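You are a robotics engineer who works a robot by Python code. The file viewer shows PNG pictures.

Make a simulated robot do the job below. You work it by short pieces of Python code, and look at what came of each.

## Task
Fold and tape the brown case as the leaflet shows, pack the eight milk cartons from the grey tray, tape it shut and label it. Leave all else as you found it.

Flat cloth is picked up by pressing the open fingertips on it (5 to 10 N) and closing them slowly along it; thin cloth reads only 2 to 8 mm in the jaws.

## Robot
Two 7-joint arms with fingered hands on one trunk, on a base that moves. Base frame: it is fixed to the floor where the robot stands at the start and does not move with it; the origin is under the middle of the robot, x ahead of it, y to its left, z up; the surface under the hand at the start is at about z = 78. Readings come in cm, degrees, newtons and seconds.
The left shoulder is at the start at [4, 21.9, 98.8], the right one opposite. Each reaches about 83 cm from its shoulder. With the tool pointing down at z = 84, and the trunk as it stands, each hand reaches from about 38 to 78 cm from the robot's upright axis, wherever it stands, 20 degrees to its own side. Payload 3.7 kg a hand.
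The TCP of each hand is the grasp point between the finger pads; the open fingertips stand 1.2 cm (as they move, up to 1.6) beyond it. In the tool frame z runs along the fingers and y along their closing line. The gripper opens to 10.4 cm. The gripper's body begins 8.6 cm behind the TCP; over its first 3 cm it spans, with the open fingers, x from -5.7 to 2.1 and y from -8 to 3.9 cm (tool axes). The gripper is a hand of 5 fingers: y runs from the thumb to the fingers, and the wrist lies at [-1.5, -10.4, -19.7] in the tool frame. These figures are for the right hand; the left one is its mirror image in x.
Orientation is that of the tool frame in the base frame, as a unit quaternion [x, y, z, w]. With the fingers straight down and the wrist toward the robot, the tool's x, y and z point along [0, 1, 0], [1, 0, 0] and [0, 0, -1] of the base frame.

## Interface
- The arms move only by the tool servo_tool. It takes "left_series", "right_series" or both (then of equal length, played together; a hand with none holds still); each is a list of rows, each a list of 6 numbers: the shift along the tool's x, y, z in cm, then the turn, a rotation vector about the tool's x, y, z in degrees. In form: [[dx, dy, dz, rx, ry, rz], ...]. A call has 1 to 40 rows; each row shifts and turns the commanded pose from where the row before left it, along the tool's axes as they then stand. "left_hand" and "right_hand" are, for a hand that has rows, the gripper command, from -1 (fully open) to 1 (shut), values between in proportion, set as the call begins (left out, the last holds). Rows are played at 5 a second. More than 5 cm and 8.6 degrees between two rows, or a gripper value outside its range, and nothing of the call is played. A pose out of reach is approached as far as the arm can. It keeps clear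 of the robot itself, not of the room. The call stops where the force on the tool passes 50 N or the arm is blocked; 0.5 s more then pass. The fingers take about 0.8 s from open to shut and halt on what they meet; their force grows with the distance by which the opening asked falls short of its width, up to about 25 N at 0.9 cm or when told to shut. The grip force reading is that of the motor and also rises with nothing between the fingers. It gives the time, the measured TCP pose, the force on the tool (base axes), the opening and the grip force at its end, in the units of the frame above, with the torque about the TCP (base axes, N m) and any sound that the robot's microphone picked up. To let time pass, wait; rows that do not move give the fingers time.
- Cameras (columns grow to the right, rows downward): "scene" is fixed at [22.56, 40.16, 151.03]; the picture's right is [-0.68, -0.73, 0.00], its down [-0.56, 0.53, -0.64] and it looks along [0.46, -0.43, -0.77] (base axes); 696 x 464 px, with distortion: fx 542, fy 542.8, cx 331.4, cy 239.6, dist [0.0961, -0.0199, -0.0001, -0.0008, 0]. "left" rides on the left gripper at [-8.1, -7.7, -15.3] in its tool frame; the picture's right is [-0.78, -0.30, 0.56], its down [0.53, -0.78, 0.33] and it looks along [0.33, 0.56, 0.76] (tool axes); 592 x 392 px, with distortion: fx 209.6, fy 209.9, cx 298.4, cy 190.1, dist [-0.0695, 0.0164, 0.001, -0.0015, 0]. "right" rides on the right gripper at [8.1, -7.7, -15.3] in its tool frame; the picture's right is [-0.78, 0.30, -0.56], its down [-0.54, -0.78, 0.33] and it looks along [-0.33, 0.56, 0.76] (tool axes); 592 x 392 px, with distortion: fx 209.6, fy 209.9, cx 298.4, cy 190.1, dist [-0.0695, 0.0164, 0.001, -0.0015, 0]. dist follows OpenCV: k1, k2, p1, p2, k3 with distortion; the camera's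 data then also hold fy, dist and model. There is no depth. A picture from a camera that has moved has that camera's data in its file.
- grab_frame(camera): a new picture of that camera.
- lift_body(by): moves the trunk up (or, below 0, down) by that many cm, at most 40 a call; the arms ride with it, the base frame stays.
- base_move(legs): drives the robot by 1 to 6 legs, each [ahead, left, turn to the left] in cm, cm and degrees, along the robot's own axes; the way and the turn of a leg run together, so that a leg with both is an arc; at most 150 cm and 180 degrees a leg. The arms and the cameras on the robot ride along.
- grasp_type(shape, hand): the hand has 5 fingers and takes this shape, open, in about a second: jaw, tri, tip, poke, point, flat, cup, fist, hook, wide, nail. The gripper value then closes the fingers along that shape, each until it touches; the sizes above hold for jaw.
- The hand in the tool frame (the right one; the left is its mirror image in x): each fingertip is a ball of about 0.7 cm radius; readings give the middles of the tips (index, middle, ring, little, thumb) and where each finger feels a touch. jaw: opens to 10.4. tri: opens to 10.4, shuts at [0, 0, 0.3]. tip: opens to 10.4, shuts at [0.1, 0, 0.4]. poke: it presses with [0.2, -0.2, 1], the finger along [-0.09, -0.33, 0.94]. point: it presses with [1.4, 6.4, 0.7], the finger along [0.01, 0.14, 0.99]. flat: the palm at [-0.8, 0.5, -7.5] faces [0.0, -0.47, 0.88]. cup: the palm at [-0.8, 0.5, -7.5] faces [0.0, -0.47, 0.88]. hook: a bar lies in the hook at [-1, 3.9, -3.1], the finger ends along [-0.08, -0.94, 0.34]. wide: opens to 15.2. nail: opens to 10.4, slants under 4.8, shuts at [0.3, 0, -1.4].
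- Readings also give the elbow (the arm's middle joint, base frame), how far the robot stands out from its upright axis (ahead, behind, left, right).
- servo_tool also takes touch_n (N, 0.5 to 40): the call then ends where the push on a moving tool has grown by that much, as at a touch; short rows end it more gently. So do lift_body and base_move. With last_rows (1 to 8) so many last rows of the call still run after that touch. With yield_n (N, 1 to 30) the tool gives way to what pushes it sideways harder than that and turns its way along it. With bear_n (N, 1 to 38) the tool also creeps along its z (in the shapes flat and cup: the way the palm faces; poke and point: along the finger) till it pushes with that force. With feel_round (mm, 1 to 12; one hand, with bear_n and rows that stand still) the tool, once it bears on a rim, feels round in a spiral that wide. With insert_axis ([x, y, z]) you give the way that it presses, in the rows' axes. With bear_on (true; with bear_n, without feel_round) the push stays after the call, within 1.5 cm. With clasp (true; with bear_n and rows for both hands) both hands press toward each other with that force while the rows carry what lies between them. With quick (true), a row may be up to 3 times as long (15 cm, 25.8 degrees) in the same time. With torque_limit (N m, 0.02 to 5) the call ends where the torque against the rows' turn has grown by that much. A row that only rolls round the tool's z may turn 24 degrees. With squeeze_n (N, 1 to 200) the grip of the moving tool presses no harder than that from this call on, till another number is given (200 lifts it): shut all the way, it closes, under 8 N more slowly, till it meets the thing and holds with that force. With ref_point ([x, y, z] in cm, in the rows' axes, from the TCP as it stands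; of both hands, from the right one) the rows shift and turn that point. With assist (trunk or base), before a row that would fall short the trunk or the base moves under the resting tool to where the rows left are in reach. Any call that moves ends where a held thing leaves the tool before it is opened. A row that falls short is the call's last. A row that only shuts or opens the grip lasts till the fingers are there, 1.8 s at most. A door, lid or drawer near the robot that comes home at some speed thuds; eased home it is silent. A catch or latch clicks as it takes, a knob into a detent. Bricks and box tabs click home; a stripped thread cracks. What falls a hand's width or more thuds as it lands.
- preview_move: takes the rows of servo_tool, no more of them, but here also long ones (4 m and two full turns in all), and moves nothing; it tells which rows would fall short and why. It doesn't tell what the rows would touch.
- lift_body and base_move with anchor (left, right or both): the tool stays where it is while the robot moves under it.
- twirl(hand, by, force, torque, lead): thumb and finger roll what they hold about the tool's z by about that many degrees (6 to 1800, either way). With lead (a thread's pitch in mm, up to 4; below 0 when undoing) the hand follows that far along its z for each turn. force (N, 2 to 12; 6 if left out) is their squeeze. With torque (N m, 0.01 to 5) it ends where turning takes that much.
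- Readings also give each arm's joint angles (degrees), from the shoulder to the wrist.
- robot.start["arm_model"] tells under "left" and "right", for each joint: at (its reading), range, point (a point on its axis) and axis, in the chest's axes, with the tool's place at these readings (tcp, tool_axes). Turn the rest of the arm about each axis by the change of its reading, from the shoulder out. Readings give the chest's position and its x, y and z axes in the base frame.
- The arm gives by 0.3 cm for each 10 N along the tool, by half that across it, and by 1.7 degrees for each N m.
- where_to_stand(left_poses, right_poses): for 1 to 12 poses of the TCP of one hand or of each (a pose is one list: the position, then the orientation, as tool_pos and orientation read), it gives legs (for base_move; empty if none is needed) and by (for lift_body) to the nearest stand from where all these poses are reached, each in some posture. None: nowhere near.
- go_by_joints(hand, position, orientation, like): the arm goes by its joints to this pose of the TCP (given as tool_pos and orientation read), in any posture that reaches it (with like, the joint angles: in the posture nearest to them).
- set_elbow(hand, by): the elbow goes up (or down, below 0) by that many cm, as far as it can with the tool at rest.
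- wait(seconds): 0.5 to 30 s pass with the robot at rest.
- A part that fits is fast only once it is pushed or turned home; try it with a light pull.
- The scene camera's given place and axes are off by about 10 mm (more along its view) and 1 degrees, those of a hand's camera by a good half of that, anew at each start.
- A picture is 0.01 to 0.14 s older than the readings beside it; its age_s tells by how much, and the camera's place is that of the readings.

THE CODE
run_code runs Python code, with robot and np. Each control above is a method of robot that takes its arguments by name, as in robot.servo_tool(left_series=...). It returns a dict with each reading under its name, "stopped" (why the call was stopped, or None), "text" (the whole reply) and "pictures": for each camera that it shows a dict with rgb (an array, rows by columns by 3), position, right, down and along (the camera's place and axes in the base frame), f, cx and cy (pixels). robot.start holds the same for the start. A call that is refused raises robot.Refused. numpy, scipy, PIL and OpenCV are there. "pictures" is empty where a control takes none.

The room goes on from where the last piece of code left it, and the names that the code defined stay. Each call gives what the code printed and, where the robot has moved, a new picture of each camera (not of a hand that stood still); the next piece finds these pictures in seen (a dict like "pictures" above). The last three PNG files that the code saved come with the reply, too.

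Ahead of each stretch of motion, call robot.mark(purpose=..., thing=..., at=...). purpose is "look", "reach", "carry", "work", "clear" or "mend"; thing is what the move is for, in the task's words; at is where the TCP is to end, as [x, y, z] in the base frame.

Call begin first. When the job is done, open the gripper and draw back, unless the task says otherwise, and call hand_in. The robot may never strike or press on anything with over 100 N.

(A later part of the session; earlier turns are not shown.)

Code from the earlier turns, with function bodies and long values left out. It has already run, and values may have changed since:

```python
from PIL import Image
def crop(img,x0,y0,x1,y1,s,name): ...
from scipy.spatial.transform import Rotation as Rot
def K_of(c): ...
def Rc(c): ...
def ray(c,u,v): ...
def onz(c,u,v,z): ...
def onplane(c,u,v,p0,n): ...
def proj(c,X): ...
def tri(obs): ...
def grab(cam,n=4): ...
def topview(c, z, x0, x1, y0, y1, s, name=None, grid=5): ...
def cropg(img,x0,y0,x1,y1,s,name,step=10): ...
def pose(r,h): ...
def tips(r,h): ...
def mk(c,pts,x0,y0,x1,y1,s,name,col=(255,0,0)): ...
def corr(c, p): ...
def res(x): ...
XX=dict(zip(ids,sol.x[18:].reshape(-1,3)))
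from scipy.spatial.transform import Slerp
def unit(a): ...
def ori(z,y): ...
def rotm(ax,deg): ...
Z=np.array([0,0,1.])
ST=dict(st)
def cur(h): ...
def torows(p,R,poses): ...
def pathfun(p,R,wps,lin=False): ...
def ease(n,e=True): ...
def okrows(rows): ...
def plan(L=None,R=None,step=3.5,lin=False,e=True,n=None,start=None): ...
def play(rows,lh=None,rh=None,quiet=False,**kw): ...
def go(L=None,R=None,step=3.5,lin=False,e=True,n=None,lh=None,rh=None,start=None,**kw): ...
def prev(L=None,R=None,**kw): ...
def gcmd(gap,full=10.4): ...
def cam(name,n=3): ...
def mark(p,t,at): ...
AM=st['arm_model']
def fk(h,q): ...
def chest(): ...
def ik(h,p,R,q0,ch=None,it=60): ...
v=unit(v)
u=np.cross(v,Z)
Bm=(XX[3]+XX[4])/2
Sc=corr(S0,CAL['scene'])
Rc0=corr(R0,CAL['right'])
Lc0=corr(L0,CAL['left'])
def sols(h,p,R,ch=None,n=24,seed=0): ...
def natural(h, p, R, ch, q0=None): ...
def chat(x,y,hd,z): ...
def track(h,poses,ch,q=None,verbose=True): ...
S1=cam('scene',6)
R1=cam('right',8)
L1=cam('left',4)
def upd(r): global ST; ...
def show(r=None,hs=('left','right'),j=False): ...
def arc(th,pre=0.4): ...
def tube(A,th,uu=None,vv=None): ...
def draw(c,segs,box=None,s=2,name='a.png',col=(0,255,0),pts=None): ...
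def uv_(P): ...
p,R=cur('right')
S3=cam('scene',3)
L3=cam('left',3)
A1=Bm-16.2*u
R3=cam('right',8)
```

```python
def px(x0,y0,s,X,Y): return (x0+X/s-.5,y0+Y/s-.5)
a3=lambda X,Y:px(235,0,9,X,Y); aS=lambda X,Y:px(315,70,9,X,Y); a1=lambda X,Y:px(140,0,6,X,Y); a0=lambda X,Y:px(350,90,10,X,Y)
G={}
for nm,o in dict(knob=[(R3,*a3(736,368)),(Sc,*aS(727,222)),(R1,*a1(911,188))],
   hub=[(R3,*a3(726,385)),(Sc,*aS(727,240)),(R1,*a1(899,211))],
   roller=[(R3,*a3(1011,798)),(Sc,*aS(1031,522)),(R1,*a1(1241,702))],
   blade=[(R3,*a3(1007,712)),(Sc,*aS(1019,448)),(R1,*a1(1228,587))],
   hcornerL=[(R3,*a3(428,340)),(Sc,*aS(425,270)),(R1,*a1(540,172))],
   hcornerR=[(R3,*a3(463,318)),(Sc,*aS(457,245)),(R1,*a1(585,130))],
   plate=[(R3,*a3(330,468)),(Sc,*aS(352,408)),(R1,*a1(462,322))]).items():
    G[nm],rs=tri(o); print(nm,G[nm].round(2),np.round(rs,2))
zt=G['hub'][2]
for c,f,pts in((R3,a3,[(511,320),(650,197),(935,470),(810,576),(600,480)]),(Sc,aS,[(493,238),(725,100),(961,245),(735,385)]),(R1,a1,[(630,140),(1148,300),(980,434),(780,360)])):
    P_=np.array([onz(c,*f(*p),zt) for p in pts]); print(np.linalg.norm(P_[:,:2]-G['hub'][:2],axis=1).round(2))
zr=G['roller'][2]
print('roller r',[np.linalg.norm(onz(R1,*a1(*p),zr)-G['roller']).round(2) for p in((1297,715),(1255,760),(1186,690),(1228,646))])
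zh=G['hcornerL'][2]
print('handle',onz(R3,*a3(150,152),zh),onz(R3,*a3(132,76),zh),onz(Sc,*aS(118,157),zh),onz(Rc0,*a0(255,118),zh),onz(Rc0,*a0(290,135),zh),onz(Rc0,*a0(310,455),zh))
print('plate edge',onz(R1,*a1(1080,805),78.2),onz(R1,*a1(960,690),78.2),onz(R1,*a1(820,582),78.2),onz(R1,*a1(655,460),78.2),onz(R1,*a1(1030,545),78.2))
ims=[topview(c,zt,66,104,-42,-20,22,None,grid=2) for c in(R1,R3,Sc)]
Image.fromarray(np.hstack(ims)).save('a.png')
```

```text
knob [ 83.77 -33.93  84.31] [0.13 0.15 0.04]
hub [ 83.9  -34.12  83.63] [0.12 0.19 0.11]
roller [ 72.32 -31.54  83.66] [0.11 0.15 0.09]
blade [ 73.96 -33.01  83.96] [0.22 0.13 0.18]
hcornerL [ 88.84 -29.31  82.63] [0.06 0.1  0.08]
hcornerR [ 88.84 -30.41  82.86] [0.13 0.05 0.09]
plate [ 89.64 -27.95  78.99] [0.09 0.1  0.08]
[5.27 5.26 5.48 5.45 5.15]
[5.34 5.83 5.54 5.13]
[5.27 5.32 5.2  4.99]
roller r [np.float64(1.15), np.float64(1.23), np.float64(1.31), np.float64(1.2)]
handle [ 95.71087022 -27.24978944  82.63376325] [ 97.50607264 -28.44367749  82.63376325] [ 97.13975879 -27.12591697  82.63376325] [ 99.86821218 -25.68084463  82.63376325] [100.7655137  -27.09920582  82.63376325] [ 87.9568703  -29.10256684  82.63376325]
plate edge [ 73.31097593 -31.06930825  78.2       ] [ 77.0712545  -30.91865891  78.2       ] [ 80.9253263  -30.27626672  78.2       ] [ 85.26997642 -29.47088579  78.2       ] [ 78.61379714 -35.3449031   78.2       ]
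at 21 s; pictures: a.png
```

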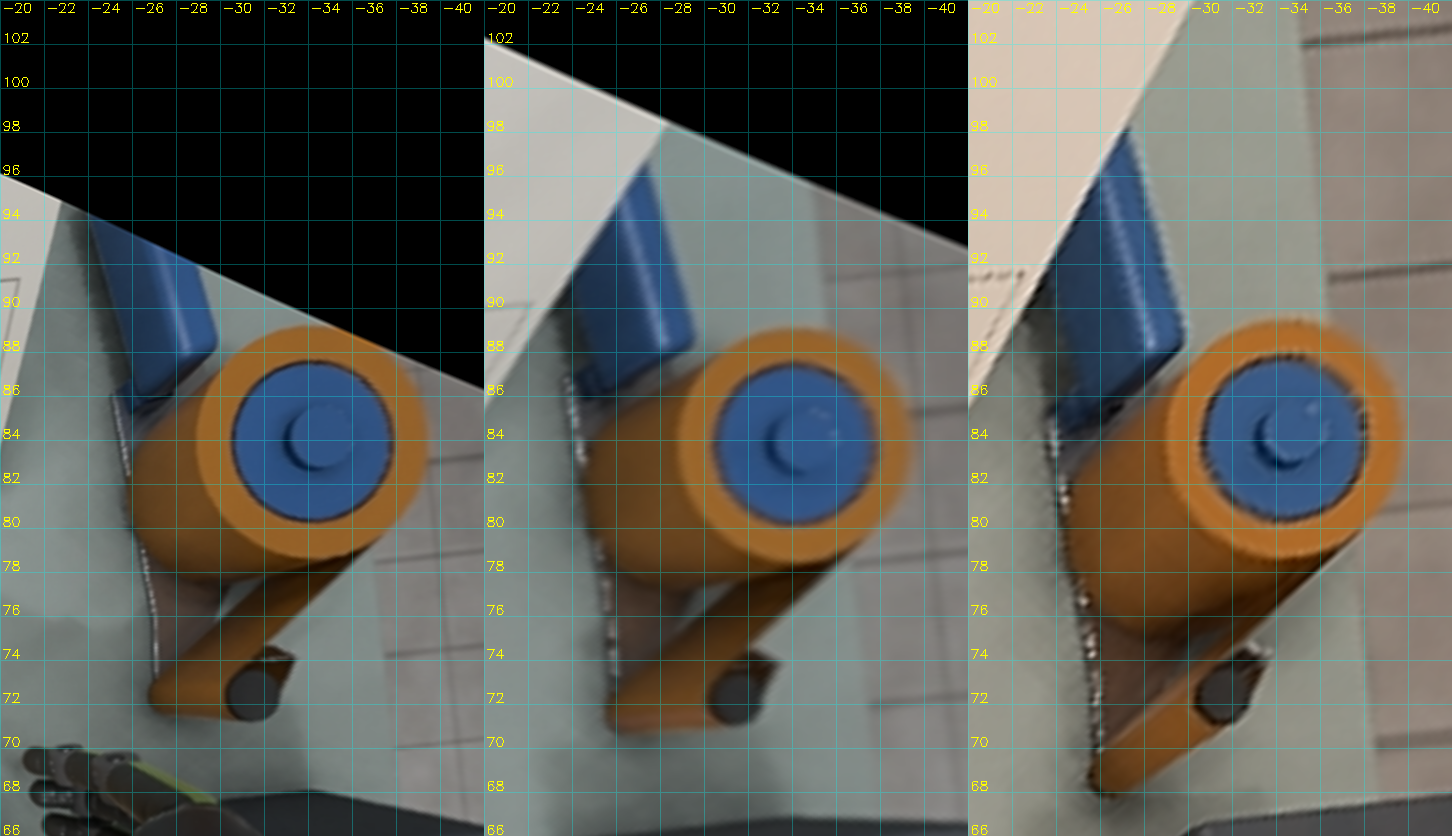

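```python
PN=unit([0,-0.47,0.88]); PF=unit([0,0.88,0.47])   # palm normal, finger direction in the tool frame
def flatR(n,f):
    n=unit(n); f=unit(np.array(f,float)-n*np.dot(f,n))
    Wm=np.stack([np.cross(f,n),f,n],1); Tm=np.stack([np.cross(PF,PN),PF,PN],1); return Wm@Tm.T
def palm(h): return np.array([-0.8 if h=='right' else 0.8,0.5,-7.5])
def flatpose(h,pt,n,f,along=6.0):
    R=flatR(n,f); return np.array(pt)-R@(palm(h)+along*PF),R
Cb=Bm-3.4*u; Cb[2]=87.2
def clasp_pose(h,c,Rb,bias=0,gap=0,off=(0,0),along=6.5):
    s=1 if h=='right' else -1
    f=np.cos(np.radians(bias))*v+np.sin(np.radians(bias))*Z
    p,R=flatpose(h,s*(13.2+gap)*u+off[0]*v+off[1]*Z,-s*u,f,along)
    return c+Rb@p,Rb@R
print(rotm(u,-90)@(-v))
for z in(109,115):
 for bias,off in((0,(0,0)),(15,(0,2.5))):
  for yaw,cf in((50,(59,2)),):
    ch=chat(14.1,0.2,0,z); print('== z',z,'bias',bias,'yaw',yaw)
    for h in('left','right'):
        seq=[clasp_pose(h,Cb,np.eye(3),bias,4,off),clasp_pose(h,Cb,np.eye(3),bias,0,off)]
        for t in(0.33,0.66,1):
            c=Cb+(np.array([cf[0],cf[1],0])-[Cb[0],Cb[1],0])*t; c[2]={0.33:97,0.66:98,1:93.7}[t]
            seq.append(clasp_pose(h,c,rotm(Z,yaw*t)@rotm(u,-90*t),bias,0,off))
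        track(h,seq,ch)
```

```text
[-2.14132533e-16  7.91662613e-18  1.00000000e+00]
== z 109 bias 0 yaw 50
l [54. 17. 88.] [-23.  46. -21. 135. 120.  33.  -2.] 0.0 el [11. 44. 88.] wr [33. 25. 87.]
l [55. 14. 88.] [-15.  40. -30. 134. 124.  37. -12.] 0.0 el [13. 42. 85.] wr [34. 21. 86.]
l [54. 10. 99.] [ 12. -20. -34. 142. 132. 103. -75.] 4.8 el [26. 10. 81.] wr [ 37.   7. 108.]
l [ 54.   8. 101.] [ 15. -21. -35. 142. 135. 113. -52.] 6.1 el [27. 10. 81.] wr [ 36.   7. 109.]
l [54.  5. 97.] [  9. -21. -29. 142. 157. 113. -16.] 8.1 el [24. 10. 80.] wr [ 38.   9. 107.]
r [59. -3. 88.] [   1.   27.  -27.  118. -141.   16. -103.] 0.9 el [ 20. -35.  80.] wr [ 44. -19.  87.]
r [58.  1. 88.] [  -0.   18.  -27.  119. -147.   20. -105.] 0.0 el [ 20. -31.  79.] wr [ 43. -15.  87.]
r [61. -1. 99.] [  37.   24.  -22.  118. -118.   74.  -86.] 0.0 el [ 37. -34.  87.] wr [ 53. -20. 107.]
r [ 63.  -1. 101.] [ 66.  18. -33.  84. -98. 102. -91.] 0.0 el [ 47. -30.  98.] wr [ 65. -17. 117.]
r [65.  0. 97.] [  95.   -1.  -83.   29.  -72.  111. -120.] 0.0 el [ 50. -19. 112.] wr [ 76.  -7. 116.]
== z 109 bias 15 yaw 50
l [54. 17. 90.] [-29.   5.   4. 128. 120. -11. -28.] 0.0 el [ 4. 25. 81.] wr [34. 25. 83.]
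l [55. 14. 90.] [-27.   3.  -3. 128. 116.  -7. -30.] 0.0 el [ 5. 23. 80.] wr [35. 21. 83.]
l [ 55.  11. 101.] [ -7. -20. -35. 142. 127.  67. -74.] 4.6 el [16. 10. 80.] wr [ 35.   7. 102.]
l [ 55.   9. 102.] [ 19. -21. -38. 142. 126. 113. -61.] 3.0 el [29. 10. 82.] wr [ 36.   6. 110.]
l [54.  7. 97.] [ 10. -21. -34. 141. 140. 113. -28.] 6.5 el [25. 10. 81.] wr [ 37.   7. 107.]
r [59. -3. 90.] [  14.   39.  -47.  112. -108.  -16. -133.] 1.3 el [ 25. -41.  85.] wr [ 45. -19.  83.]
r [58.  1. 90.] [   9.   29.  -42.  113. -104.   -9. -146.] 0.0 el [ 24. -36.  81.] wr [ 44. -15.  83.]
r [ 61.  -0. 101.] [  27.   12.  -11.  119. -122.   70. -104.] 0.0 el [ 34. -28.  82.] wr [ 52. -20. 104.]
r [ 64.   0. 102.] [  57.   13.  -20.   90. -106.   98. -100.] 0.0 el [ 45. -28.  94.] wr [ 64. -19. 114.]
r [66.  1. 97.] [  81.    3.  -47.   44.  -98.  111. -117.] 0.0 el [ 50. -22. 106.] wr [ 74. -10. 115.]
== z 115 bias 0 yaw 50
l [54. 17. 88.] [-31.  18.  -6. 124. 109.   4.  -6.] 0.0 el [ 4. 32. 88.] wr [33. 25. 86.]
l [55. 14. 88.] [-26.  19. -15. 123. 111.  13. -11.] 0.0 el [ 7. 32. 87.] wr [34. 21. 86.]
l [54. 10. 99.] [ -6.  -9. -33. 142. 138.  81. -62.] 3.7 el [17. 16. 84.] wr [ 35.   9. 105.]
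l [ 54.   8. 101.] [  9. -21. -33. 142. 137. 113. -51.] 2.9 el [24. 10. 86.] wr [ 37.   8. 113.]
l [54.  5. 97.] [  4. -21. -26. 140. 159. 113. -17.] 5.0 el [22. 10. 86.] wr [ 38.   9. 110.]
r [59. -3. 88.] [  -8.    7.  -10.  109. -102.   29. -160.] 0.6 el [ 16. -25.  84.] wr [ 44. -19.  87.]
r [58.  1. 88.] [  -9.    3.  -14.  109. -110.   27. -158.] 0.0 el [ 15. -23.  83.] wr [ 43. -15.  87.]
r [61. -1. 99.] [  23.    2.   -5.  116. -130.   88. -107.] 0.0 el [ 32. -23.  87.] wr [ 53. -20. 107.]
r [ 63.  -1. 101.] [  55.   13.  -25.   86. -109.  105.  -97.] 0.0 el [ 45. -28.  99.] wr [ 65. -17. 117.]
r [65.  0. 97.] [  86.    0.  -73.   32.  -85.  109. -119.] 0.0 el [ 50. -20. 113.] wr [ 76.  -7. 116.]
== z 115 bias 15 yaw 50
l [54. 17. 90.] [-28.  -3.   8. 117. 129. -25. -43.] 0.0 el [ 5. 20. 86.] wr [34. 25. 83.]
l [55. 14. 90.] [-27.  -8.   4. 116. 126. -23. -46.] 0.0 el [ 5. 18. 86.] wr [35. 21. 83.]
l [ 55.  11. 101.] [-16.  -8. -30. 142. 133.  56. -63.] 2.5 el [11. 17. 85.] wr [ 34.  10. 102.]
l [ 55.   9. 102.] [  8. -21. -37. 142. 127. 107. -58.] 1.9 el [23. 10. 86.] wr [ 36.   6. 113.]
l [54.  7. 97.] [  5. -21. -31. 138. 142. 113. -27.] 3.5 el [22. 10. 86.] wr [ 38.   7. 111.]
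r [59. -3. 90.] [  17.   39.  -57.  101. -121.  -27. -120.] 1.6 el [ 26. -40.  91.] wr [ 45. -19.  83.]
r [58.  1. 90.] [  14.   33.  -55.  102. -119.  -24. -128.] 0.0 el [ 26. -38.  89.] wr [ 44. -15.  83.]
r [ 61.  -0. 101.] [  22.   22.  -20.  116. -117.   54. -107.] 0.0 el [ 31. -33.  88.] wr [ 52. -20. 104.]
r [ 64.   0. 102.] [  53.   21.  -30.   90. -101.   86. -103.] 0.0 el [ 43. -32.  98.] wr [ 64. -19. 114.]
r [66.  1. 97.] [  75.    4.  -48.   46. -101.  107. -120.] 0.0 el [ 49. -22. 108.] wr [ 74. -10. 115.]
at 21 s; pictures: none, as the robot has not moved
```

```python
def dirv(a): return np.array([np.cos(np.radians(a)),np.sin(np.radians(a)),0])
def gun_tool(roller,m,phi,psi=65,dz=0.85):
    h=np.cross(m,Z); a=np.cos(np.radians(phi))*Z+np.sin(np.radians(phi))*m
    y=np.cos(np.radians(phi-psi))*Z+np.sin(np.radians(phi-psi))*m
    return np.array(roller)+11.84*a+dz*h, ori(h,y)
def tape_seq(c,ztop,ma,psi):
    m=dirv(ma); c=np.array([c[0],c[1],ztop])
    return [gun_tool(c-14.5*m-4.5*Z,m,-35,psi),gun_tool(c-13.5*m+1.2*Z,m,-20,psi),gun_tool(c+1.2*Z,m,10,psi),gun_tool(c+13.5*m+1.2*Z,m,30,psi),gun_tool(c+14.5*m-5*Z,m,40,psi),gun_tool(c+15*m-5*Z,m,-10,psi)]
for ma,c,b in((150,(59,3),(8,0,0)),(150,(59,3),(14,0,0)),(140,(59,3),(10,0,0))):
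  for ztop,zc in((100,116),(91,112)):
    print('==',ma,b,ztop)
    track('right',tape_seq(c,ztop,ma,65),chat(*b,zc))
```

```text
== 150 (8, 0, 0) 100
r [ 78.  -7. 105.] [  48.   24.  -41.   83. -159.   27.  -57.] 0.0 el [ 35. -34.  98.] wr [ 59. -19. 106.]
r [ 75.  -5. 112.] [  41.   13.  -23.   94. -161.   34.  -85.] 0.0 el [ 34. -28.  94.] wr [ 56. -17. 110.]
r [ 58.   5. 113.] [  11.  -13.  -20.  120. -161.   28. -142.] 0.0 el [ 20. -14.  86.] wr [ 41.  -8. 106.]
r [ 43.  13. 111.] [  -9.  -11.  -43.  128. -162.   10. -170.] 0.6 el [  9. -15.  85.] wr [ 29.  -2. 102.]
r [ 40.  15. 104.] [  -5.    4.  -49.  118. -162.  -12. -170.] 1.1 el [ 10. -22.  84.] wr [29. -1. 94.]
r [ 48.  10. 107.] [ -17.  -21.  -31.  127. -162.   23. -145.] 2.2 el [  5. -10.  88.] wr [ 31.  -4. 100.]
== 150 (8, 0, 0) 91
r [78. -7. 96.] [  43.   21.  -38.   79. -160.   21.  -62.] 0.5 el [ 33. -32.  91.] wr [ 59. -19.  97.]
r [ 75.  -5. 103.] [  36.   12.  -23.   91. -160.   27.  -89.] 0.0 el [ 32. -28.  88.] wr [ 56. -17. 101.]
r [ 58.   5. 104.] [   8.   -6.  -23.  116. -160.   17. -139.] 0.0 el [ 18. -18.  81.] wr [41. -8. 97.]
r [ 43.  13. 102.] [ -10.   -5.  -44.  123. -162.   -1. -169.] 0.2 el [  8. -18.  81.] wr [29. -1. 93.]
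r [40. 15. 95.] [  -5.    6.  -51.  111. -162.  -22. -170.] 0.7 el [ 10. -24.  80.] wr [28. -1. 85.]
r [48. 10. 98.] [ -21.  -21.  -30.  122. -158.   16. -151.] 0.7 el [  3. -10.  84.] wr [30. -3. 93.]
== 150 (14, 0, 0) 100
r [ 78.  -7. 105.] [  34.   20.  -26.  100. -160.   38.  -69.] 0.4 el [ 36. -32.  92.] wr [ 59. -19. 106.]
r [ 75.  -5. 112.] [  30.    4.  -13.  109. -161.   44.  -98.] 0.0 el [ 36. -24.  90.] wr [ 56. -17. 110.]
r [ 58.   5. 113.] [  -0.  -17.  -23.  131. -161.   31. -149.] 0.0 el [ 20. -12.  86.] wr [ 41.  -8. 106.]
r [ 43.  13. 111.] [ -15.   -5.  -49.  134. -162.    6. -170.] 2.2 el [ 11. -18.  85.] wr [ 31.  -3. 101.]
r [ 40.  15. 104.] [ -10.    8.  -54.  123. -162.  -14. -170.] 3.0 el [ 14. -25.  85.] wr [30. -2. 93.]
r [ 48.  10. 107.] [ -33.  -21.  -39.  134. -162.   18. -154.] 1.7 el [ 3. -9. 91.] wr [ 30.  -3. 101.]
== 150 (14, 0, 0) 91
r [78. -7. 96.] [  29.   19.  -27.   96. -161.   30.  -71.] 0.6 el [ 34. -31.  87.] wr [ 59. -19.  97.]
r [ 75.  -5. 103.] [  25.    8.  -16.  106. -161.   35.  -95.] 0.0 el [ 33. -26.  84.] wr [ 56. -17. 101.]
r [ 58.   5. 104.] [  -3.   -8.  -25.  127. -161.   19. -145.] 0.0 el [ 18. -17.  81.] wr [41. -8. 97.]
r [ 43.  13. 102.] [ -17.    0.  -49.  128. -162.   -5. -170.] 1.5 el [ 10. -21.  81.] wr [30. -2. 92.]
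r [40. 15. 95.] [ -10.   11.  -56.  115. -162.  -25. -170.] 2.5 el [ 13. -26.  81.] wr [30. -2. 84.]
r [48. 10. 98.] [ -35.  -20.  -38.  129. -161.   12. -156.] 0.0 el [  2. -10.  87.] wr [30. -2. 94.]
== 140 (10, 0, 0) 100
r [ 76. -10. 105.] [  29.  -15.    9.   98. -162.   47. -114.] 1.0 el [ 31. -14.  90.] wr [ 55. -19. 105.]
r [ 73.  -8. 112.] [  30.  -20.    8.  106. -162.   47. -127.] 1.0 el [ 31. -11.  91.] wr [ 53. -17. 109.]
r [ 58.   5. 113.] [   3.  -21.  -20.  123. -162.   22. -155.] 1.6 el [ 17. -10.  87.] wr [ 40.  -7. 104.]
r [ 45.  16. 111.] [  -8.  -13.  -45.  121. -162.    0. -170.] 4.2 el [ 11. -13.  86.] wr [ 32.   1. 100.]
r [ 43.  18. 104.] [  -5.   -2.  -50.  111. -162.  -17. -170.] 4.8 el [ 13. -19.  84.] wr [31.  2. 93.]
r [ 50.  12. 107.] [ -23.  -21.  -37.  119. -145.   -1. -170.] 4.8 el [ 4. -9. 89.] wr [30.  1. 96.]
== 140 (10, 0, 0) 91
r [ 76. -10.  96.] [  24.  -10.    4.   95. -162.   39. -108.] 2.6 el [ 28. -16.  84.] wr [ 55. -18.  97.]
r [ 73.  -8. 103.] [  24.  -18.    5.  104. -162.   40. -127.] 0.2 el [ 28. -12.  85.] wr [ 53. -16. 101.]
r [ 58.   5. 104.] [  -3.  -21.  -22.  119. -162.   15. -157.] 0.4 el [ 14. -10.  83.] wr [40. -5. 96.]
r [ 45.  16. 102.] [ -10.   -9.  -46.  116. -162.  -10. -170.] 3.5 el [ 10. -16.  81.] wr [31.  2. 91.]
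r [43. 18. 95.] [  -5.   -1.  -51.  103. -162.  -27. -170.] 4.3 el [ 12. -20.  80.] wr [31.  3. 84.]
r [50. 12. 98.] [ -24.  -21.  -36.  115. -145.   -4. -170.] 2.8 el [  3. -10.  85.] wr [30.  2. 90.]
at 21 s; pictures: none, as the robot has not moved
```

```python
def tipclasp(h,c,Rb,gap=0,b0=0):
    s=1 if h=='right' else -1
    R=rotm(u,b0)@ori(-s*u,v); p=s*(13.2+1.1+gap)*u
    return c+Rb@p,Rb@R
for z in(109,):
 for b0 in(0,20):
    ch=chat(14.1,0.2,0,z); print('== z',z,b0)
    for h in('left','right'):
        seq=[tipclasp(h,Cb,np.eye(3),3,b0),tipclasp(h,Cb,np.eye(3),0,b0)]
        for t in(0.33,0.66,1):
            c=Cb+(np.array([59,3,0])-[Cb[0],Cb[1],0])*t; c[2]={0.33:97,0.66:98,1:93.7}[t]
            seq.append(tipclasp(h,c,rotm(Z,10*t)@rotm(u,-90*t),0,b0))
        s=1 if h=='right' else -1
        seq.append((c+s*14.2*dirv(-30),seq[-1][1]))
        track(h,seq,ch)
```

```text
== z 109 0
l [55. 25. 87.] [-22.  41.  11. 112. 130. -32.   3.] 0.0 el [11. 43. 86.] wr [40. 41. 86.]
l [56. 22. 87.] [-20.  42.   6. 114. 127. -27.   4.] 0.0 el [12. 43. 86.] wr [41. 39. 86.]
l [55. 20. 97.] [-59.  86.  36. 134. 156.   4.  32.] 1.2 el [ 18.  54. 107.] wr [40. 36. 99.]
l [54. 18. 98.] [-10. 114. -10. 138. 157.  -1.  78.] 3.3 el [ 22.  51. 121.] wr [ 41.  34. 106.]
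l [53. 16. 94.] [-28. 115.   5. 133. 157. -13. 104.] 0.0 el [ 26.  51. 120.] wr [ 43.  33. 104.]
l [47. 10. 94.] [-35. 119.  11. 142. 145.  -3. 117.] 2.4 el [ 28.  50. 121.] wr [ 40.  29. 104.]
r [64. -8. 87.] [  72.   49. -108.   84. -145.  -41.  -53.] 0.0 el [ 39. -45. 102.] wr [ 59. -30.  86.]
r [63. -5. 87.] [  70.   47. -105.   88. -143.  -37.  -57.] 0.0 el [ 39. -44. 101.] wr [ 58. -27.  86.]
r [64. -7. 97.] [ 110.   46. -135.   95. -153.  -34.   -5.] 0.0 el [ 40. -44. 115.] wr [ 61. -29. 101.]
r [64. -9. 98.] [ 117.   36. -145.   83. -162.  -54.   33.] 1.4 el [ 42. -39. 120.] wr [ 66. -29. 105.]
r [ 65. -10.  94.] [ 103.   24. -145.   55. -162.  -84.   57.] 5.2 el [ 47. -33. 114.] wr [ 73. -29. 101.]
r [71. -4. 94.] [  86.    2. -145.    4. -162. -106.   69.] 3.6 el [ 49. -22. 105.] wr [ 79. -23. 103.]
== z 109 20
l [55. 25. 87.] [-17.  31.  13. 104. 138. -44. -25.] 0.0 el [12. 39. 83.] wr [41. 42. 82.]
l [56. 22. 87.] [-15.  30.   9. 106. 135. -40. -25.] 0.0 el [13. 38. 82.] wr [42. 39. 82.]
l [55. 20. 97.] [-33.  75.  11. 134. 142.   5.  22.] 0.0 el [ 15.  53. 102.] wr [39. 36. 97.]
l [54. 18. 98.] [ -8. 105. -15. 141. 159.  13.  52.] 0.9 el [ 21.  53. 117.] wr [ 38.  33. 103.]
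l [53. 16. 94.] [-27. 116.   0. 139. 160.   6.  83.] 0.0 el [ 26.  51. 120.] wr [ 40.  32. 103.]
l [47. 10. 94.] [-39. 121.   8. 142. 134.  12. 107.] 4.6 el [ 30.  49. 121.] wr [ 39.  29. 101.]
r [64. -8. 87.] [  52.   45.  -81.   76. -161.  -50.  -62.] 0.0 el [ 37. -43.  95.] wr [ 60. -30.  82.]
r [63. -5. 87.] [  51.   43.  -80.   79. -160.  -46.  -64.] 0.0 el [ 37. -42.  94.] wr [ 59. -27.  82.]
r [64. -7. 97.] [  88.   53. -109.   95. -160.  -32.  -23.] 0.0 el [ 38. -46. 108.] wr [ 60. -29.  97.]
r [64. -9. 98.] [ 115.   43. -140.   89. -160.  -44.   12.] 0.0 el [ 41. -42. 118.] wr [ 63. -30. 103.]
r [ 65. -10.  94.] [ 108.   31. -145.   70. -162.  -67.   37.] 3.1 el [ 45. -37. 116.] wr [ 69. -30. 101.]
r [71. -4. 94.] [ 102.   16. -145.   47. -162.  -73.   46.] 1.6 el [ 48. -29. 114.] wr [ 75. -24. 103.]
at 21 s; pictures: none, as the robot has not moved
```

```python
def ik2(h,p,R,q0,ch,it=60,ns=1.0):
    c,Rch=ch; p=Rch.T@(np.array(p)-c); R=Rch.T@R; q=np.array(q0,float); lim=np.array(AM[h]['range']); mid=lim.mean(1); hr=(lim[:,1]-lim[:,0])/2
    for i in range(it):
        pp,RR_,pts,axs=fk(h,q); e_=np.r_[p-pp,20*Rot.from_matrix(R@RR_.T).as_rotvec()]
        if np.linalg.norm(e_)<0.03 and i>=12: break
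        J=np.vstack([np.cross(axs,pp-pts).T,20*axs.T]); x=(q-mid)/hr
        w=np.sqrt(np.clip(1-x**6,0.02,1))
        Jw=J*w; dq=np.degrees(w*(Jw.T@np.linalg.solve(Jw@Jw.T+0.5*np.eye(6),e_)))
        if i<10:
            nv=np.linalg.svd(J)[2][-1]; g=-(x**5)*100/hr-(x*0.05)
            dq+=nv*np.clip(nv@g*8*ns,-2.5,2.5)
        dq*=min(1,15/np.abs(dq).max()); q=np.clip(q+dq,lim[:,0]+2,lim[:,1]-2)
    return q,np.linalg.norm(e_),pts@Rch.T+c
def track(h,poses,ch,q=None,verbose=True,jump=False):
    q=np.array(q if q is not None else ST[h+'_joint angles'],float)
    if jump:
        for k in range(3): q,e_,pts=ik2(h,*poses[0],q,ch,100)
    pp,RR_,_,_=fk(h,q); p=ch[1]@pp+ch[0]; R=ch[1]@RR_; out=[]
    for p2,R2 in poses:
        f,s=pathfun(p,R,[(p2,R2)]); worst=0
        for t in np.linspace(0,1,max(3,int(s/6)))[1:]:
            q,e_,pts=ik2(h,*f(t),q,ch); worst=max(worst,e_)
        p,R=np.array(p2),R2; out.append(q)
        if verbose: print(h[0],np.round(p2),q.round(),round(worst,1),'el',pts[3].round(),'wr',pts[5].round())
    return out
qn=[20,35,-10,100,100,-45,10]
for z,b0 in((112,0),(112,20)):
    ch=chat(14.1,0.2,0,z); print('== z',z,b0)
    for h in('left','right'):
        seq=[tipclasp(h,Cb,np.eye(3),3,b0),tipclasp(h,Cb,np.eye(3),0,b0)]
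        for t in(0.33,0.66,1):
            c=Cb+(np.array([59,3,0])-[Cb[0],Cb[1],0])*t; c[2]={0.33:97,0.66:98,1:93.7}[t]
            seq.append(tipclasp(h,c,rotm(Z,-5*t)@rotm(u,-90*t),0,b0))
        s=1 if h=='right' else -1
        seq.append((c+s*14.2*dirv(-30),seq[-1][1]))
        track(h,seq,ch,q=qn,jump=True)
for ma,c,b in((150,(59,3),(6,0,0)),(150,(59,3),(12,0,0))):
  for ztop,zc in((100,116),(91,112)):
    print('==',ma,b,ztop)
    track('right',tape_seq(c,ztop,ma,65),chat(*b,zc),q=qn,jump=True)
```

```text
== z 112 0
l [55. 25. 87.] [-16.  21.  21. 107. 109. -51.  10.] 0.0 el [12. 34. 83.] wr [40. 41. 86.]
l [56. 22. 87.] [-15.  19.  18. 109. 104. -49.  13.] 0.0 el [12. 33. 83.] wr [41. 39. 86.]
l [56. 21. 97.] [-10.  43.  14. 127.  84. -50.  83.] 0.0 el [16. 44. 89.] wr [ 42.  37. 101.]
l [56. 19. 98.] [  5.  55.   3. 124.  92. -63. 114.] 0.0 el [22. 48. 94.] wr [ 46.  37. 106.]
l [57. 17. 94.] [ 21.  57. -18. 112. 105. -72. 129.] 0.0 el [26. 48. 96.] wr [ 52.  36. 104.]
l [47. 10. 94.] [ 11.  66. -21. 137.  95. -56. 145.] 0.0 el [22. 51. 99.] wr [ 42.  29. 104.]
r [64. -8. 87.] [ 19.  20. -10.  80. 109. -62.   7.] 0.0 el [ 30. -32.  84.] wr [ 59. -30.  86.]
r [63. -5. 87.] [ 18.  18. -12.  83. 106. -59.   9.] 0.0 el [ 29. -31.  84.] wr [ 58. -27.  86.]
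r [63. -7. 97.] [ 29.  35. -21. 101.  95. -60.  68.] 0.0 el [ 32. -39.  90.] wr [ 58. -29. 101.]
r [62. -9. 98.] [ 41.  42. -29.  99. 100. -73.  97.] 0.0 el [ 35. -42.  95.] wr [ 59. -30. 106.]
r [ 61. -11.  94.] [ 50.  43. -42.  87. 110. -85. 113.] 0.0 el [ 37. -43.  98.] wr [ 63. -31. 104.]
r [71. -4. 94.] [ 65.  23. -51.  56. 106. -86. 104.] 0.0 el [ 45. -33. 101.] wr [ 73. -24. 104.]
== z 112 20
l [55. 25. 87.] [-10.  13.  25.  99. 117. -62. -17.] 0.0 el [14. 30. 82.] wr [41. 42. 82.]
l [56. 22. 87.] [-10.  11.  22. 101. 114. -59. -17.] 0.0 el [14. 29. 81.] wr [42. 39. 82.]
l [56. 21. 97.] [-12.  35.  15. 125.  89. -42.  54.] 0.0 el [14. 41. 87.] wr [41. 37. 97.]
l [56. 19. 98.] [ -3.  48.   9. 128.  84. -54.  97.] 0.0 el [19. 46. 91.] wr [ 44.  36. 103.]
l [57. 17. 94.] [ 10.  54.  -7. 119.  93. -65. 117.] 0.0 el [23. 48. 94.] wr [ 48.  36. 103.]
l [47. 10. 94.] [ -5.  57.  -7. 142.  77. -56. 136.] 0.6 el [19. 49. 95.] wr [ 39.  29. 103.]
r [64. -8. 87.] [ 21.  13.  -4.  70. 116. -71. -20.] 0.0 el [ 31. -29.  84.] wr [ 60. -30.  82.]
r [63. -5. 87.] [ 19.  11.  -5.  74. 114. -68. -19.] 0.0 el [ 30. -28.  83.] wr [ 59. -27.  82.]
r [63. -7. 97.] [ 23.  29. -14. 100.  99. -55.  42.] 0.0 el [ 31. -37.  87.] wr [ 57. -29.  97.]
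r [62. -9. 98.] [ 32.  40. -22. 103.  96. -64.  80.] 0.0 el [ 33. -42.  92.] wr [ 57. -30. 103.]
r [ 61. -11.  94.] [ 39.  44. -32.  96. 102. -76. 100.] 0.0 el [ 34. -43.  95.] wr [ 60. -31. 103.]
r [71. -4. 94.] [ 56.  26. -42.  69.  98. -76.  94.] 0.0 el [ 43. -35.  97.] wr [ 70. -24. 103.]
== 150 (6, 0, 0) 100
r [ 78.  -7. 105.] [ 43.  10. -20.  77.  32. -32.  90.] 0.0 el [ 33. -27.  95.] wr [ 59. -19. 106.]
r [ 75.  -5. 112.] [ 44.  11. -22.  88.  22. -32.  90.] 0.0 el [ 33. -27.  95.] wr [ 56. -17. 110.]
r [ 58.   5. 113.] [ 22.   4. -31. 116. -10. -25.  84.] 0.0 el [ 23. -23.  87.] wr [ 41.  -8. 106.]
r [ 43.  13. 111.] [  2.  -4. -47. 126. -39. -13.  73.] 0.0 el [ 12. -18.  85.] wr [ 29.  -1. 102.]
r [ 40.  15. 104.] [-12.  -6. -41. 117. -42.  13.  62.] 0.0 el [  5. -17.  85.] wr [28. -1. 94.]
r [ 48.  10. 107.] [ -2. -10. -40. 126. -28. -33.  91.] 0.0 el [ 10. -15.  85.] wr [ 30.  -2. 103.]
== 150 (6, 0, 0) 91
r [78. -7. 96.] [ 40.   9. -20.  73.  36. -25.  83.] 0.0 el [ 31. -26.  89.] wr [ 59. -19.  97.]
r [ 75.  -5. 103.] [ 38.   9. -21.  85.  25. -25.  84.] 0.0 el [ 31. -26.  89.] wr [ 56. -17. 101.]
r [ 58.   5. 104.] [ 15.   1. -28. 112.  -6. -15.  75.] 0.0 el [ 20. -22.  82.] wr [41. -8. 97.]
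r [ 43.  13. 102.] [ -7.  -6. -42. 120. -27.   1.  58.] 0.0 el [  7. -17.  81.] wr [29. -1. 93.]
r [40. 15. 95.] [-12.  -4. -40. 109. -22.  22.  44.] 0.0 el [  5. -19.  81.] wr [28. -1. 85.]
r [48. 10. 98.] [-13. -17. -33. 120.  -9. -17.  65.] 0.0 el [  5. -12.  82.] wr [30. -2. 94.]
== 150 (12, 0, 0) 100
r [ 78.  -7. 105.] [ 34.  11. -17.  94.  25. -39.  95.] 0.0 el [ 35. -27.  91.] wr [ 59. -19. 106.]
r [ 75.  -5. 112.] [ 35.  12. -20. 104.  17. -39.  94.] 0.0 el [ 35. -28.  92.] wr [ 56. -17. 110.]
r [ 58.   5. 113.] [ 15.   5. -34. 128. -17. -30.  86.] 0.0 el [ 26. -24.  86.] wr [ 41.  -8. 106.]
r [ 43.  13. 111.] [ -8.  -3. -54. 133. -51. -14.  76.] 0.0 el [ 13. -19.  85.] wr [ 29.  -1. 102.]
r [ 40.  15. 104.] [-24.  -7. -44. 123. -49.  18.  61.] 0.0 el [  4. -17.  87.] wr [28. -1. 94.]
r [ 48.  10. 107.] [-15. -11. -46. 133. -35. -30.  87.] 0.0 el [  9. -15.  86.] wr [ 30.  -2. 103.]
== 150 (12, 0, 0) 91
r [78. -7. 96.] [ 29.  10. -17.  90.  28. -32.  90.] 0.0 el [ 33. -27.  86.] wr [ 59. -19.  97.]
r [ 75.  -5. 103.] [ 29.  10. -19. 101.  18. -32.  89.] 0.0 el [ 33. -27.  86.] wr [ 56. -17. 101.]
r [ 58.   5. 104.] [  6.   3. -31. 123. -14. -18.  78.] 0.0 el [ 21. -22.  81.] wr [41. -8. 97.]
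r [ 43.  13. 102.] [-19.  -5. -47. 127. -37.   4.  59.] 0.0 el [  7. -18.  82.] wr [29. -1. 93.]
r [40. 15. 95.] [-23.  -3. -43. 115. -28.  25.  43.] 0.0 el [  5. -19.  82.] wr [28. -1. 85.]
r [48. 10. 98.] [-26. -16. -38. 127. -10. -14.  60.] 0.0 el [  4. -12.  84.] wr [30. -2. 94.]
at 21 s; pictures: none, as the robot has not moved
```

```python
b1=onz(S1,442.8,173,78); b2=onz(S1,490,198.3,78); print(b1,b2)
for z in(84,85,86):
    print(z,[onz(S1,a,b,z).round(1)[:2].tolist() for a,b in((482,114.5),(450,145),(499.5,169.5),(532,137))])
cropg(R3['rgb'],335,70,450,175,9,'a.png')
print('leaflet',tri([(Sc,82,99.5),(L1,1,0)])[0] if 0 else '')
lf0=XX[11]; lf1=XX[14]; e1=unit(lf1-lf0); 
X,rs=tri([(Sc,301.5,128.5),(Rc0,312.3,61.2)]); print(X,rs)
X2,rs=tri([(Sc,291,-6),(Rc0,442.5,13.5)]); print(X2,rs)
nl=unit(np.cross(e1,X2-lf0)); nl*=-np.sign(nl[0]); print(nl, onplane(Sc,82,99.5,lf0,nl), nl@(XX[12]-lf0))
print('tray',onz(Sc,188,351,80.2),onz(Sc,76,463,80.2),onz(Sc,140,313,80.2),onz(Lc0,315,156,78))
```

```text
[ 65.42781104 -29.05265425  78.        ] [ 54.89854476 -30.18201076  78.        ]
84 [[67.6, -42.2], [66.0, -30.3], [55.5, -31.6], [56.8, -43.5]]
85 [[67.0, -40.9], [65.4, -29.3], [55.1, -30.5], [56.3, -42.2]]
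86 [[66.3, -39.7], [64.7, -28.3], [54.6, -29.5], [55.8, -41.0]]
leaflet 
[81.38793373 -6.0548525  89.37724154] [np.float64(2.141256067774636), np.float64(2.141256067774584)]
[ 98.56003924 -19.60647541 104.43804911] [np.float64(0.08499054402644671), np.float64(0.08499054402643418)]
[-0.8693145  -0.09126989  0.48575932] [ 94.24786024  22.42303834 104.61795206] 0.12629144608653786
tray [64.93629014 29.9357718  80.2       ] [61.159595   48.49270253 80.2       ] [75.45967425 31.69730373 80.2       ] [65.19734194 29.89266829 78.        ]
at 21 s; pictures: a.png
```

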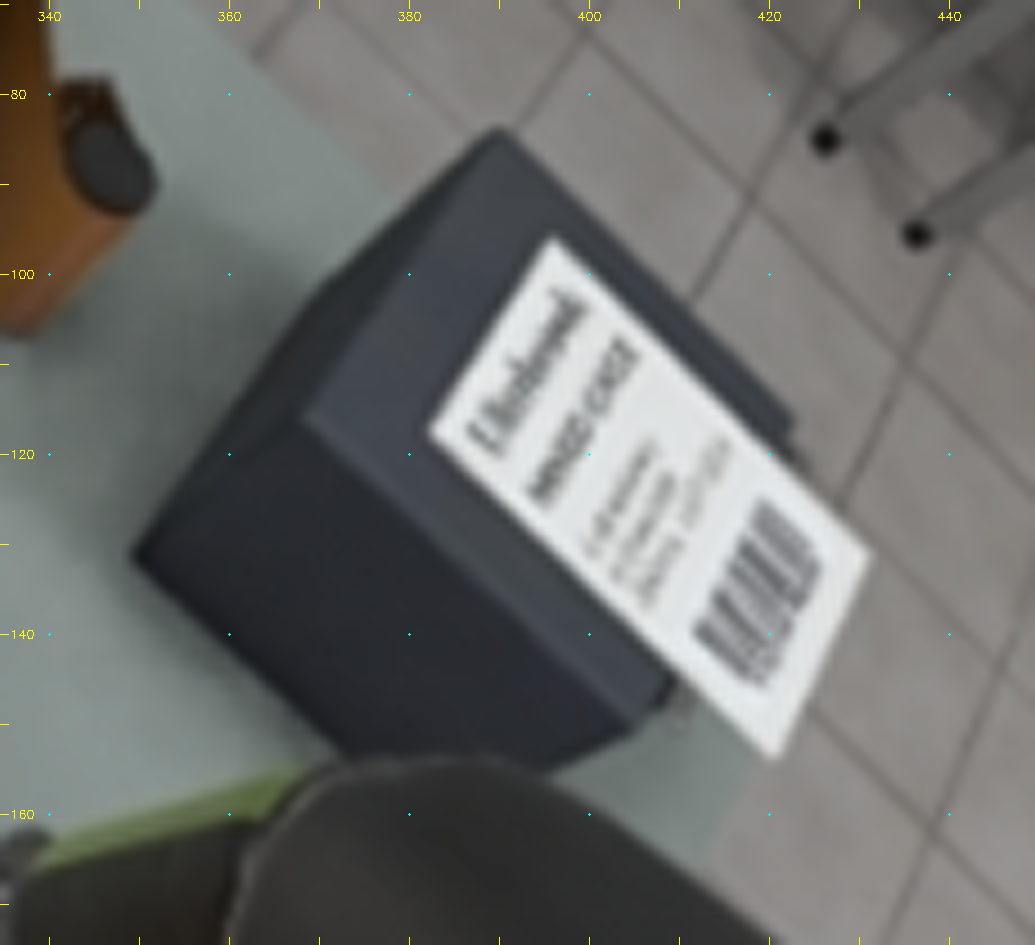

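```python
def tipclasp(h,c,Rb,gap=0,off=1.5):
    s=1 if h=='right' else -1
    R=rotm(u,-35 if h=='right' else 0)@ori(-s*u,v); p=s*(13.2+1.1+gap)*u+off*Z
    return c+Rb@p,Rb@R
ch=chest()
HP=np.array([[0.6,5.9,1],[-4.3,6.5,-1.9],[0,-6,1],[-1,7.4,-3],[8.1,-7.7,-15.3],[-1.5,-10.4,-19.7],[-5.8,0,-8]])
pre=tipclasp('right',Cb,np.eye(3),4); print(pre[0],pre[0]+pre[1]@HP[5])
hi=(pre[0]+3*u+9*Z-3*v,pre[1])
qT=track('right',[hi,pre],ch,q=qn,jump=True)[0]
p,R=cur('right'); ret=(p+10*u+6*Z-4*v,R)
q0=track('right',[ret],ch)[0]
print(ST['right_joint angles'])
for t in np.linspace(0,1,11):
    p,R,pts,_=fk('right',q0+(qT-q0)*t); c=ch[0]; H_=p+c+HP@R.T
    print(round(t,1),(p+c).round(),'box u/z',(((H_-Bm)@u).min()).round(1),H_[:,2].min().round(1),'leaf',((H_-lf0)@nl).min().round(1),(pts[5]+c).round())
```

```text
[64.27692073 -9.35962067 88.7       ] [ 60.22567522 -30.79914705  93.43646687]
r [ 62. -13.  98.] [ 35.  45. -21.  99. 107. -66.  70.] 0.0 el [ 33. -44.  91.] wr [ 58. -35. 102.]
r [64. -9. 89.] [ 31.  36. -25.  90. 102. -62.  59.] 0.0 el [ 33. -40.  88.] wr [ 60. -31.  93.]
r [ 62. -11. 104.] [ 125.   26. -107.   97.  -79.   97.  -38.] 0.0 el [ 42. -34. 126.] wr [ 56.  -8. 125.]
[110.0, 9.0, -97.5, 86.5, -88.2, 101.1, -29.1]
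0.0 [ 62. -11. 104.] box u/z 9.6 101.1 leaf 28.0 [ 56.  -8. 125.]
0.1 [ 57.   0. 102.] box u/z -0.7 97.3 leaf 30.5 [ 56.  -8. 123.]
0.2 [ 54.   8. 108.] box u/z -6.0 101.8 leaf 32.9 [ 57.  -9. 122.]
0.3 [ 55.  11. 115.] box u/z -10.2 111.1 leaf 33.1 [ 58. -11. 120.]
0.4 [ 60.   9. 121.] box u/z -8.8 109.8 leaf 34.6 [ 59. -13. 118.]
0.5 [ 67.   4. 123.] box u/z -2.1 110.3 leaf 28.8 [ 60. -16. 116.]
0.6 [ 73.  -2. 119.] box u/z 6.7 112.3 leaf 23.8 [ 61. -19. 113.]
0.7 [ 76.  -6. 112.] box u/z 13.9 106.3 leaf 20.3 [ 61. -23. 111.]
0.8 [ 74.  -9. 105.] box u/z 14.9 101.6 leaf 14.7 [ 60. -27. 108.]
0.9 [ 69. -11.  99.] box u/z 15.4 95.0 leaf 15.3 [ 60. -30. 105.]
1.0 [ 62. -13.  98.] box u/z 16.9 90.5 leaf 20.2 [ 58. -34. 102.]
at 21 s; pictures: none, as the robot has not moved
```

```python
preL=tipclasp('left',Cb,np.eye(3),2.5); preR=tipclasp('right',Cb,np.eye(3),2.5)
pl,Rl=cur('left'); pr,Rr=cur('right')
midL=(pl+5*Z-1.0*u+1*v,Slerp([0,1],Rot.from_matrix([Rl,preL[1]]))(0.3).as_matrix())
retR=[(pr+3.5*u+2*Z,Rr),(np.array([60,-16,108.]),rotm(u,15)@Rr)]
r=prev(L=[midL,preL],R=retR)
mark('reach','brown case',preL[0])
if 'fall short' not in r['text']:
    go(L=[midL,preL],R=retR,step=4.5,lh=gcmd(7.4)); show(j=True)
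```

```text
every row is in reach
left fingertips at the last pose, as now bent (base frame): [[61.0, 25.7, 89.3], [61.1, 25.8, 87.6], [61.1, 26.0, 85.9], [60.3, 27.8, 84.4], [49.5, 22.8, 88.7]]
right fingertips at the last pose, as now bent (base frame): [[62.0, -19.5, 106.9], [60.5, -19.9, 106.2], [58.9, -20.5, 105.8], [57.2, -21.5, 106.3], [58.3, -11.8, 108.9]]
t=24.8 stop=
 l p=[55.22, 24.46, 88.64] F=[0.2, 0.2, -0.5] T=[0.0, -0.04, 0.0] gap=7.44 g=0.0
 r p=[59.75, -15.79, 108.19] F=[-0.9, -0.2, 0.0] T=[0.03, 0.0, -0.01] gap=7.33 g=0.0
t=24.8 stop=
 l p=[55.22, 24.46, 88.64] F=[0.2, 0.2, -0.5] T=[0.0, -0.04, 0.0] gap=7.44 g=0.0 q=[-23.1, 43.8, 11.3, 114.7, 130.4, -29.1, 4.7] el=[10.58, 44.5, 87.57]
 r p=[59.75, -15.79, 108.19] F=[-0.9, -0.2, 0.0] T=[0.03, 0.0, -0.01] gap=7.33 g=0.0 q=[126.2, 41.1, -96.3, 114.0, -89.7, 100.4, -31.8] el=[38.43, -40.99, 123.8]
at 25 s; pictures: scene, right, left
```

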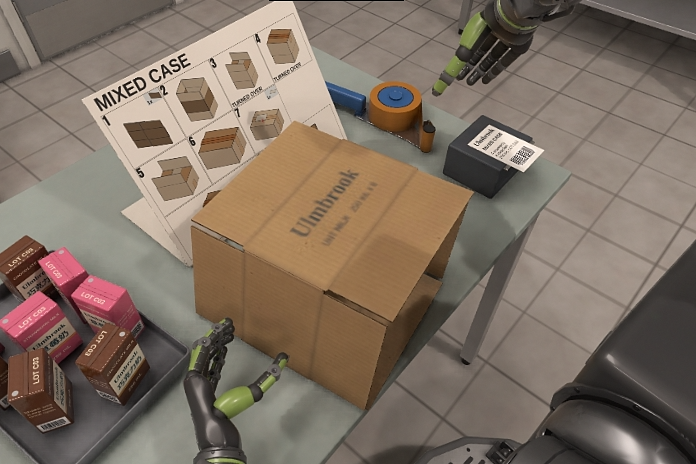

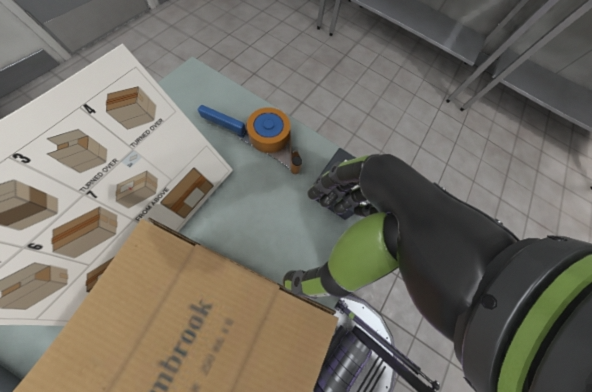

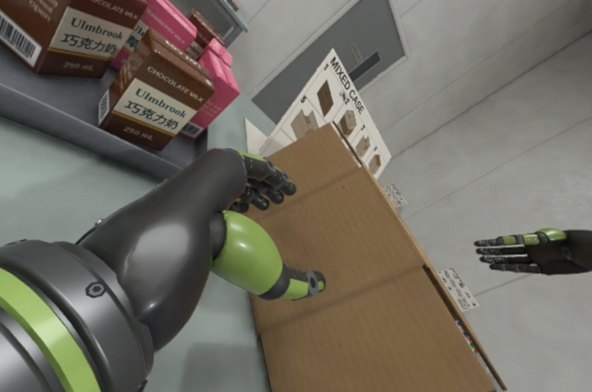

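```python
S4=cam('scene',3)
print('A',uv_(onz(S4,366,410,78.3)),uv_(onz(S4,195,312,78.3)),'B',uv_(onz(S4,324,294,96.0)),uv_(onz(S4,243,248,96.0)))
A1=Bm-16.2*u; A1[2]=78.15
draw(S4,tube(A1,81),(160,100,500,430),3)
Cb=Bm-1.6*u; Cb[2]=87.2
pre=tipclasp('right',Cb,np.eye(3),3); hi=(pre[0]+3*u+17*Z-3*v,pre[1])
qT=track('right',[hi,pre],chest(),q=qn,jump=True)[0]
mark('reach','brown case',hi[0])
try:
    upd(robot.go_by_joints(hand='right',position=hi[0].tolist(),orientation=Rot.from_matrix(hi[1]).as_quat().tolist(),like=qT.tolist())); show(j=True)
except robot.Refused as e: print('refused',e)
```

```text
A [-15.86 -15.54  78.3 ] [-16.66  15.44  78.3 ] B [-12.75  -6.68  96.  ] [-12.4    6.44  96.  ]
r [ 62. -14. 106.] [ 46.  47. -22.  99. 110. -70.  79.] 0.0 el [ 35. -45.  95.] wr [ 58. -35. 110.]
r [ 64. -10.  89.] [ 32.  37. -26.  89. 103. -62.  58.] 0.0 el [ 33. -40.  88.] wr [ 60. -32.  93.]
t=31.2 stop=
 l p=[55.12, 24.43, 88.67] F=[0.2, 0.4, -0.3] T=[-0.01, -0.01, 0.0] gap=7.44 g=0.0 q=[-23.0, 43.5, 11.5, 114.7, 129.6, -29.4, 5.2] el=[10.8, 44.03, 87.42]
 r p=[62.35, -13.84, 105.62] F=[0.1, 0.7, 0.4] T=[0.02, -0.01, -0.04] gap=7.33 g=0.0 q=[79.0, 64.8, -73.0, 99.8, 139.7, -47.3, 61.4] el=[33.12, -49.79, 106.83]
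at 31 s; pictures: scene, right, a.png
```

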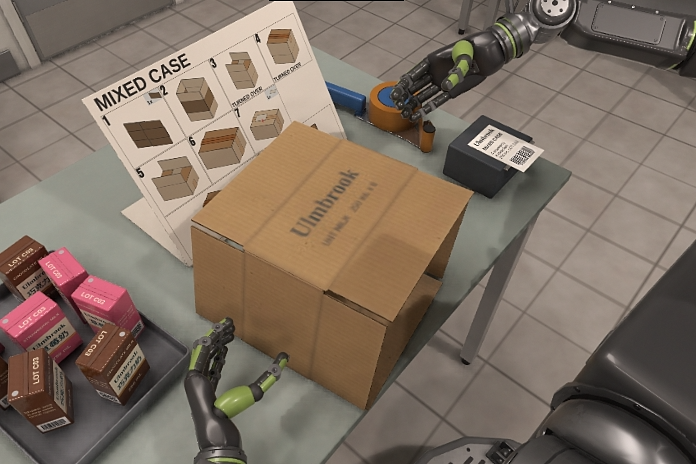

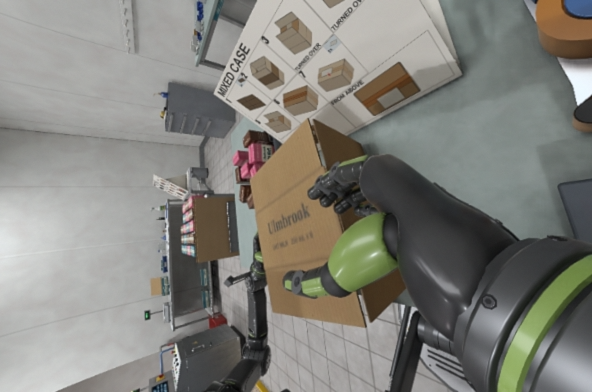

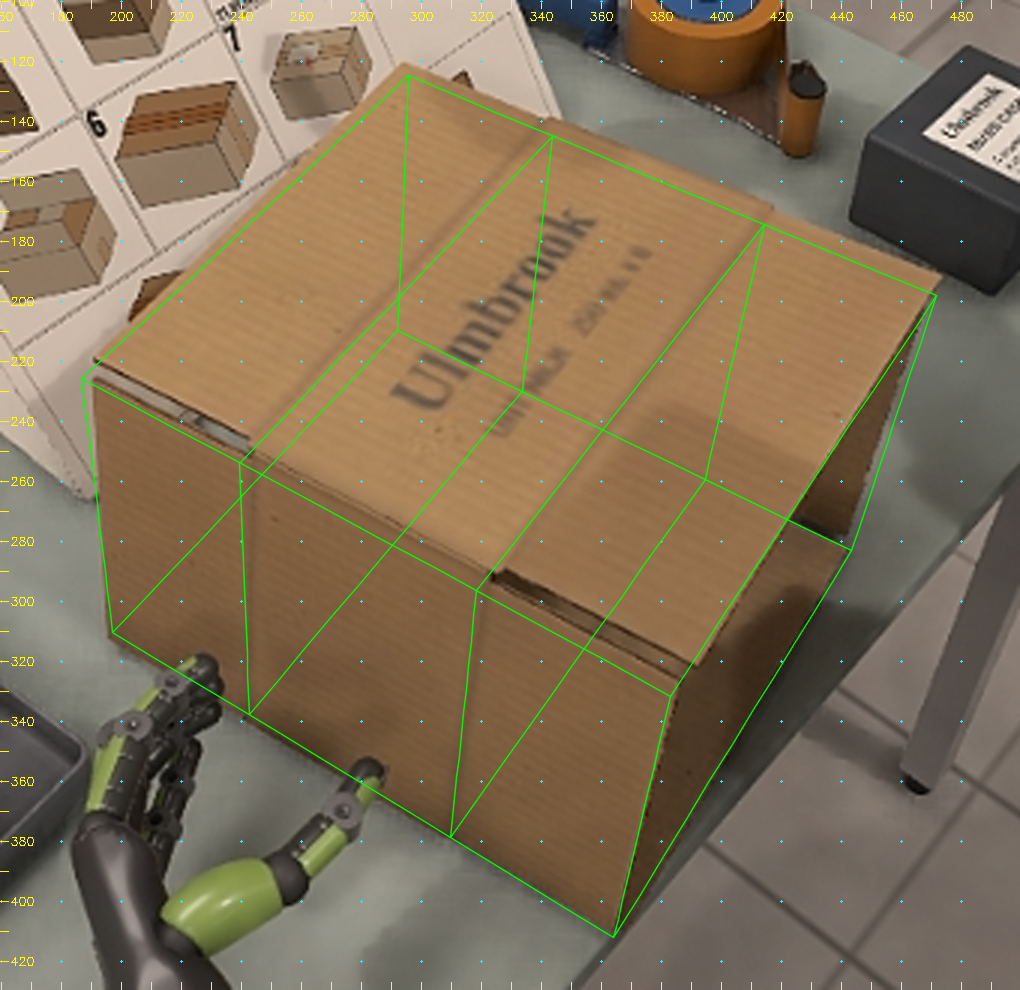

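```python
Cb=Bm-2.2*u; Cb[2]=87.2
cl=tipclasp('left',Cb,np.eye(3),0); pr=tipclasp('right',Cb,np.eye(3),4.0); cr=tipclasp('right',Cb,np.eye(3),-1.5)
r=prev(L=[cl],R=[(pr[0]+7*Z+0.5*u,pr[1]),pr])
mark('reach','brown case',tipclasp('right',Cb,np.eye(3),0)[0])
go(L=[cl],R=[(pr[0]+7*Z+0.5*u,pr[1]),pr],step=3.5); print(ST['right_elbow'])
go(R=[cr],step=0.5,e=False,touch_n=7,quiet=True); show(j=True)
print(uv_(cur('left')[0]),uv_(cur('right')[0]))
```

```text
every row is in reach
left fingertips at the last pose, as now bent (base frame): [[60.7, 21.8, 89.3], [60.8, 21.8, 87.6], [60.8, 22.2, 85.9], [60.5, 23.6, 84.5], [52.1, 19.7, 88.7]]
right fingertips at the last pose, as now bent (base frame): [[68.2, -9.1, 86.8], [67.4, -9.3, 85.4], [66.5, -9.9, 84.0], [66.1, -11.3, 82.6], [61.0, -11.1, 91.3]]
t=33.0 stop=
 l p=[56.44, 20.91, 88.83] F=[-0.5, 0.0, -0.7] T=[-0.02, 0.0, 0.07] gap=7.44 g=0.0
 r p=[64.71, -10.39, 88.7] F=[0.4, -0.6, -0.4] T=[-0.04, 0.03, 0.01] gap=7.33 g=0.1
[35.39, -46.16, 98.93]
t=35.6 stop=stopped in row 10 (right hand): the force on the tool changed by as much as was asked; the commanded pose now 
 l p=[56.48, 21.29, 88.81] F=[0.2, 1.8, 0.0] T=[0.01, -0.02, 0.01] gap=7.35 g=0.1 touch=[None, [1.58, 4.36, 1.19], None, None, [-0.44, -5.12, 1.08]] q=[-18.8, 43.9, 4.3, 116.6, 125.5, -22.7, 7.9] el=[12.47, 43.93, 86.55]
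 r p=[63.49, -6.84, 88.82] F=[-0.1, -2.5, 0.2] T=[0.05, 0.01, 0.08] gap=6.29 g=5.4 touch=[None, None, None, None, [0.34, -4.2, 1.09]] q=[60.4, 52.1, -77.0, 93.5, 139.1, -32.9, 43.0] el=[36.27, -45.81, 99.15]
[-16.72   0.27  88.81] [12.26 -0.12 88.82]
at 36 s; pictures: scene, right, left
```

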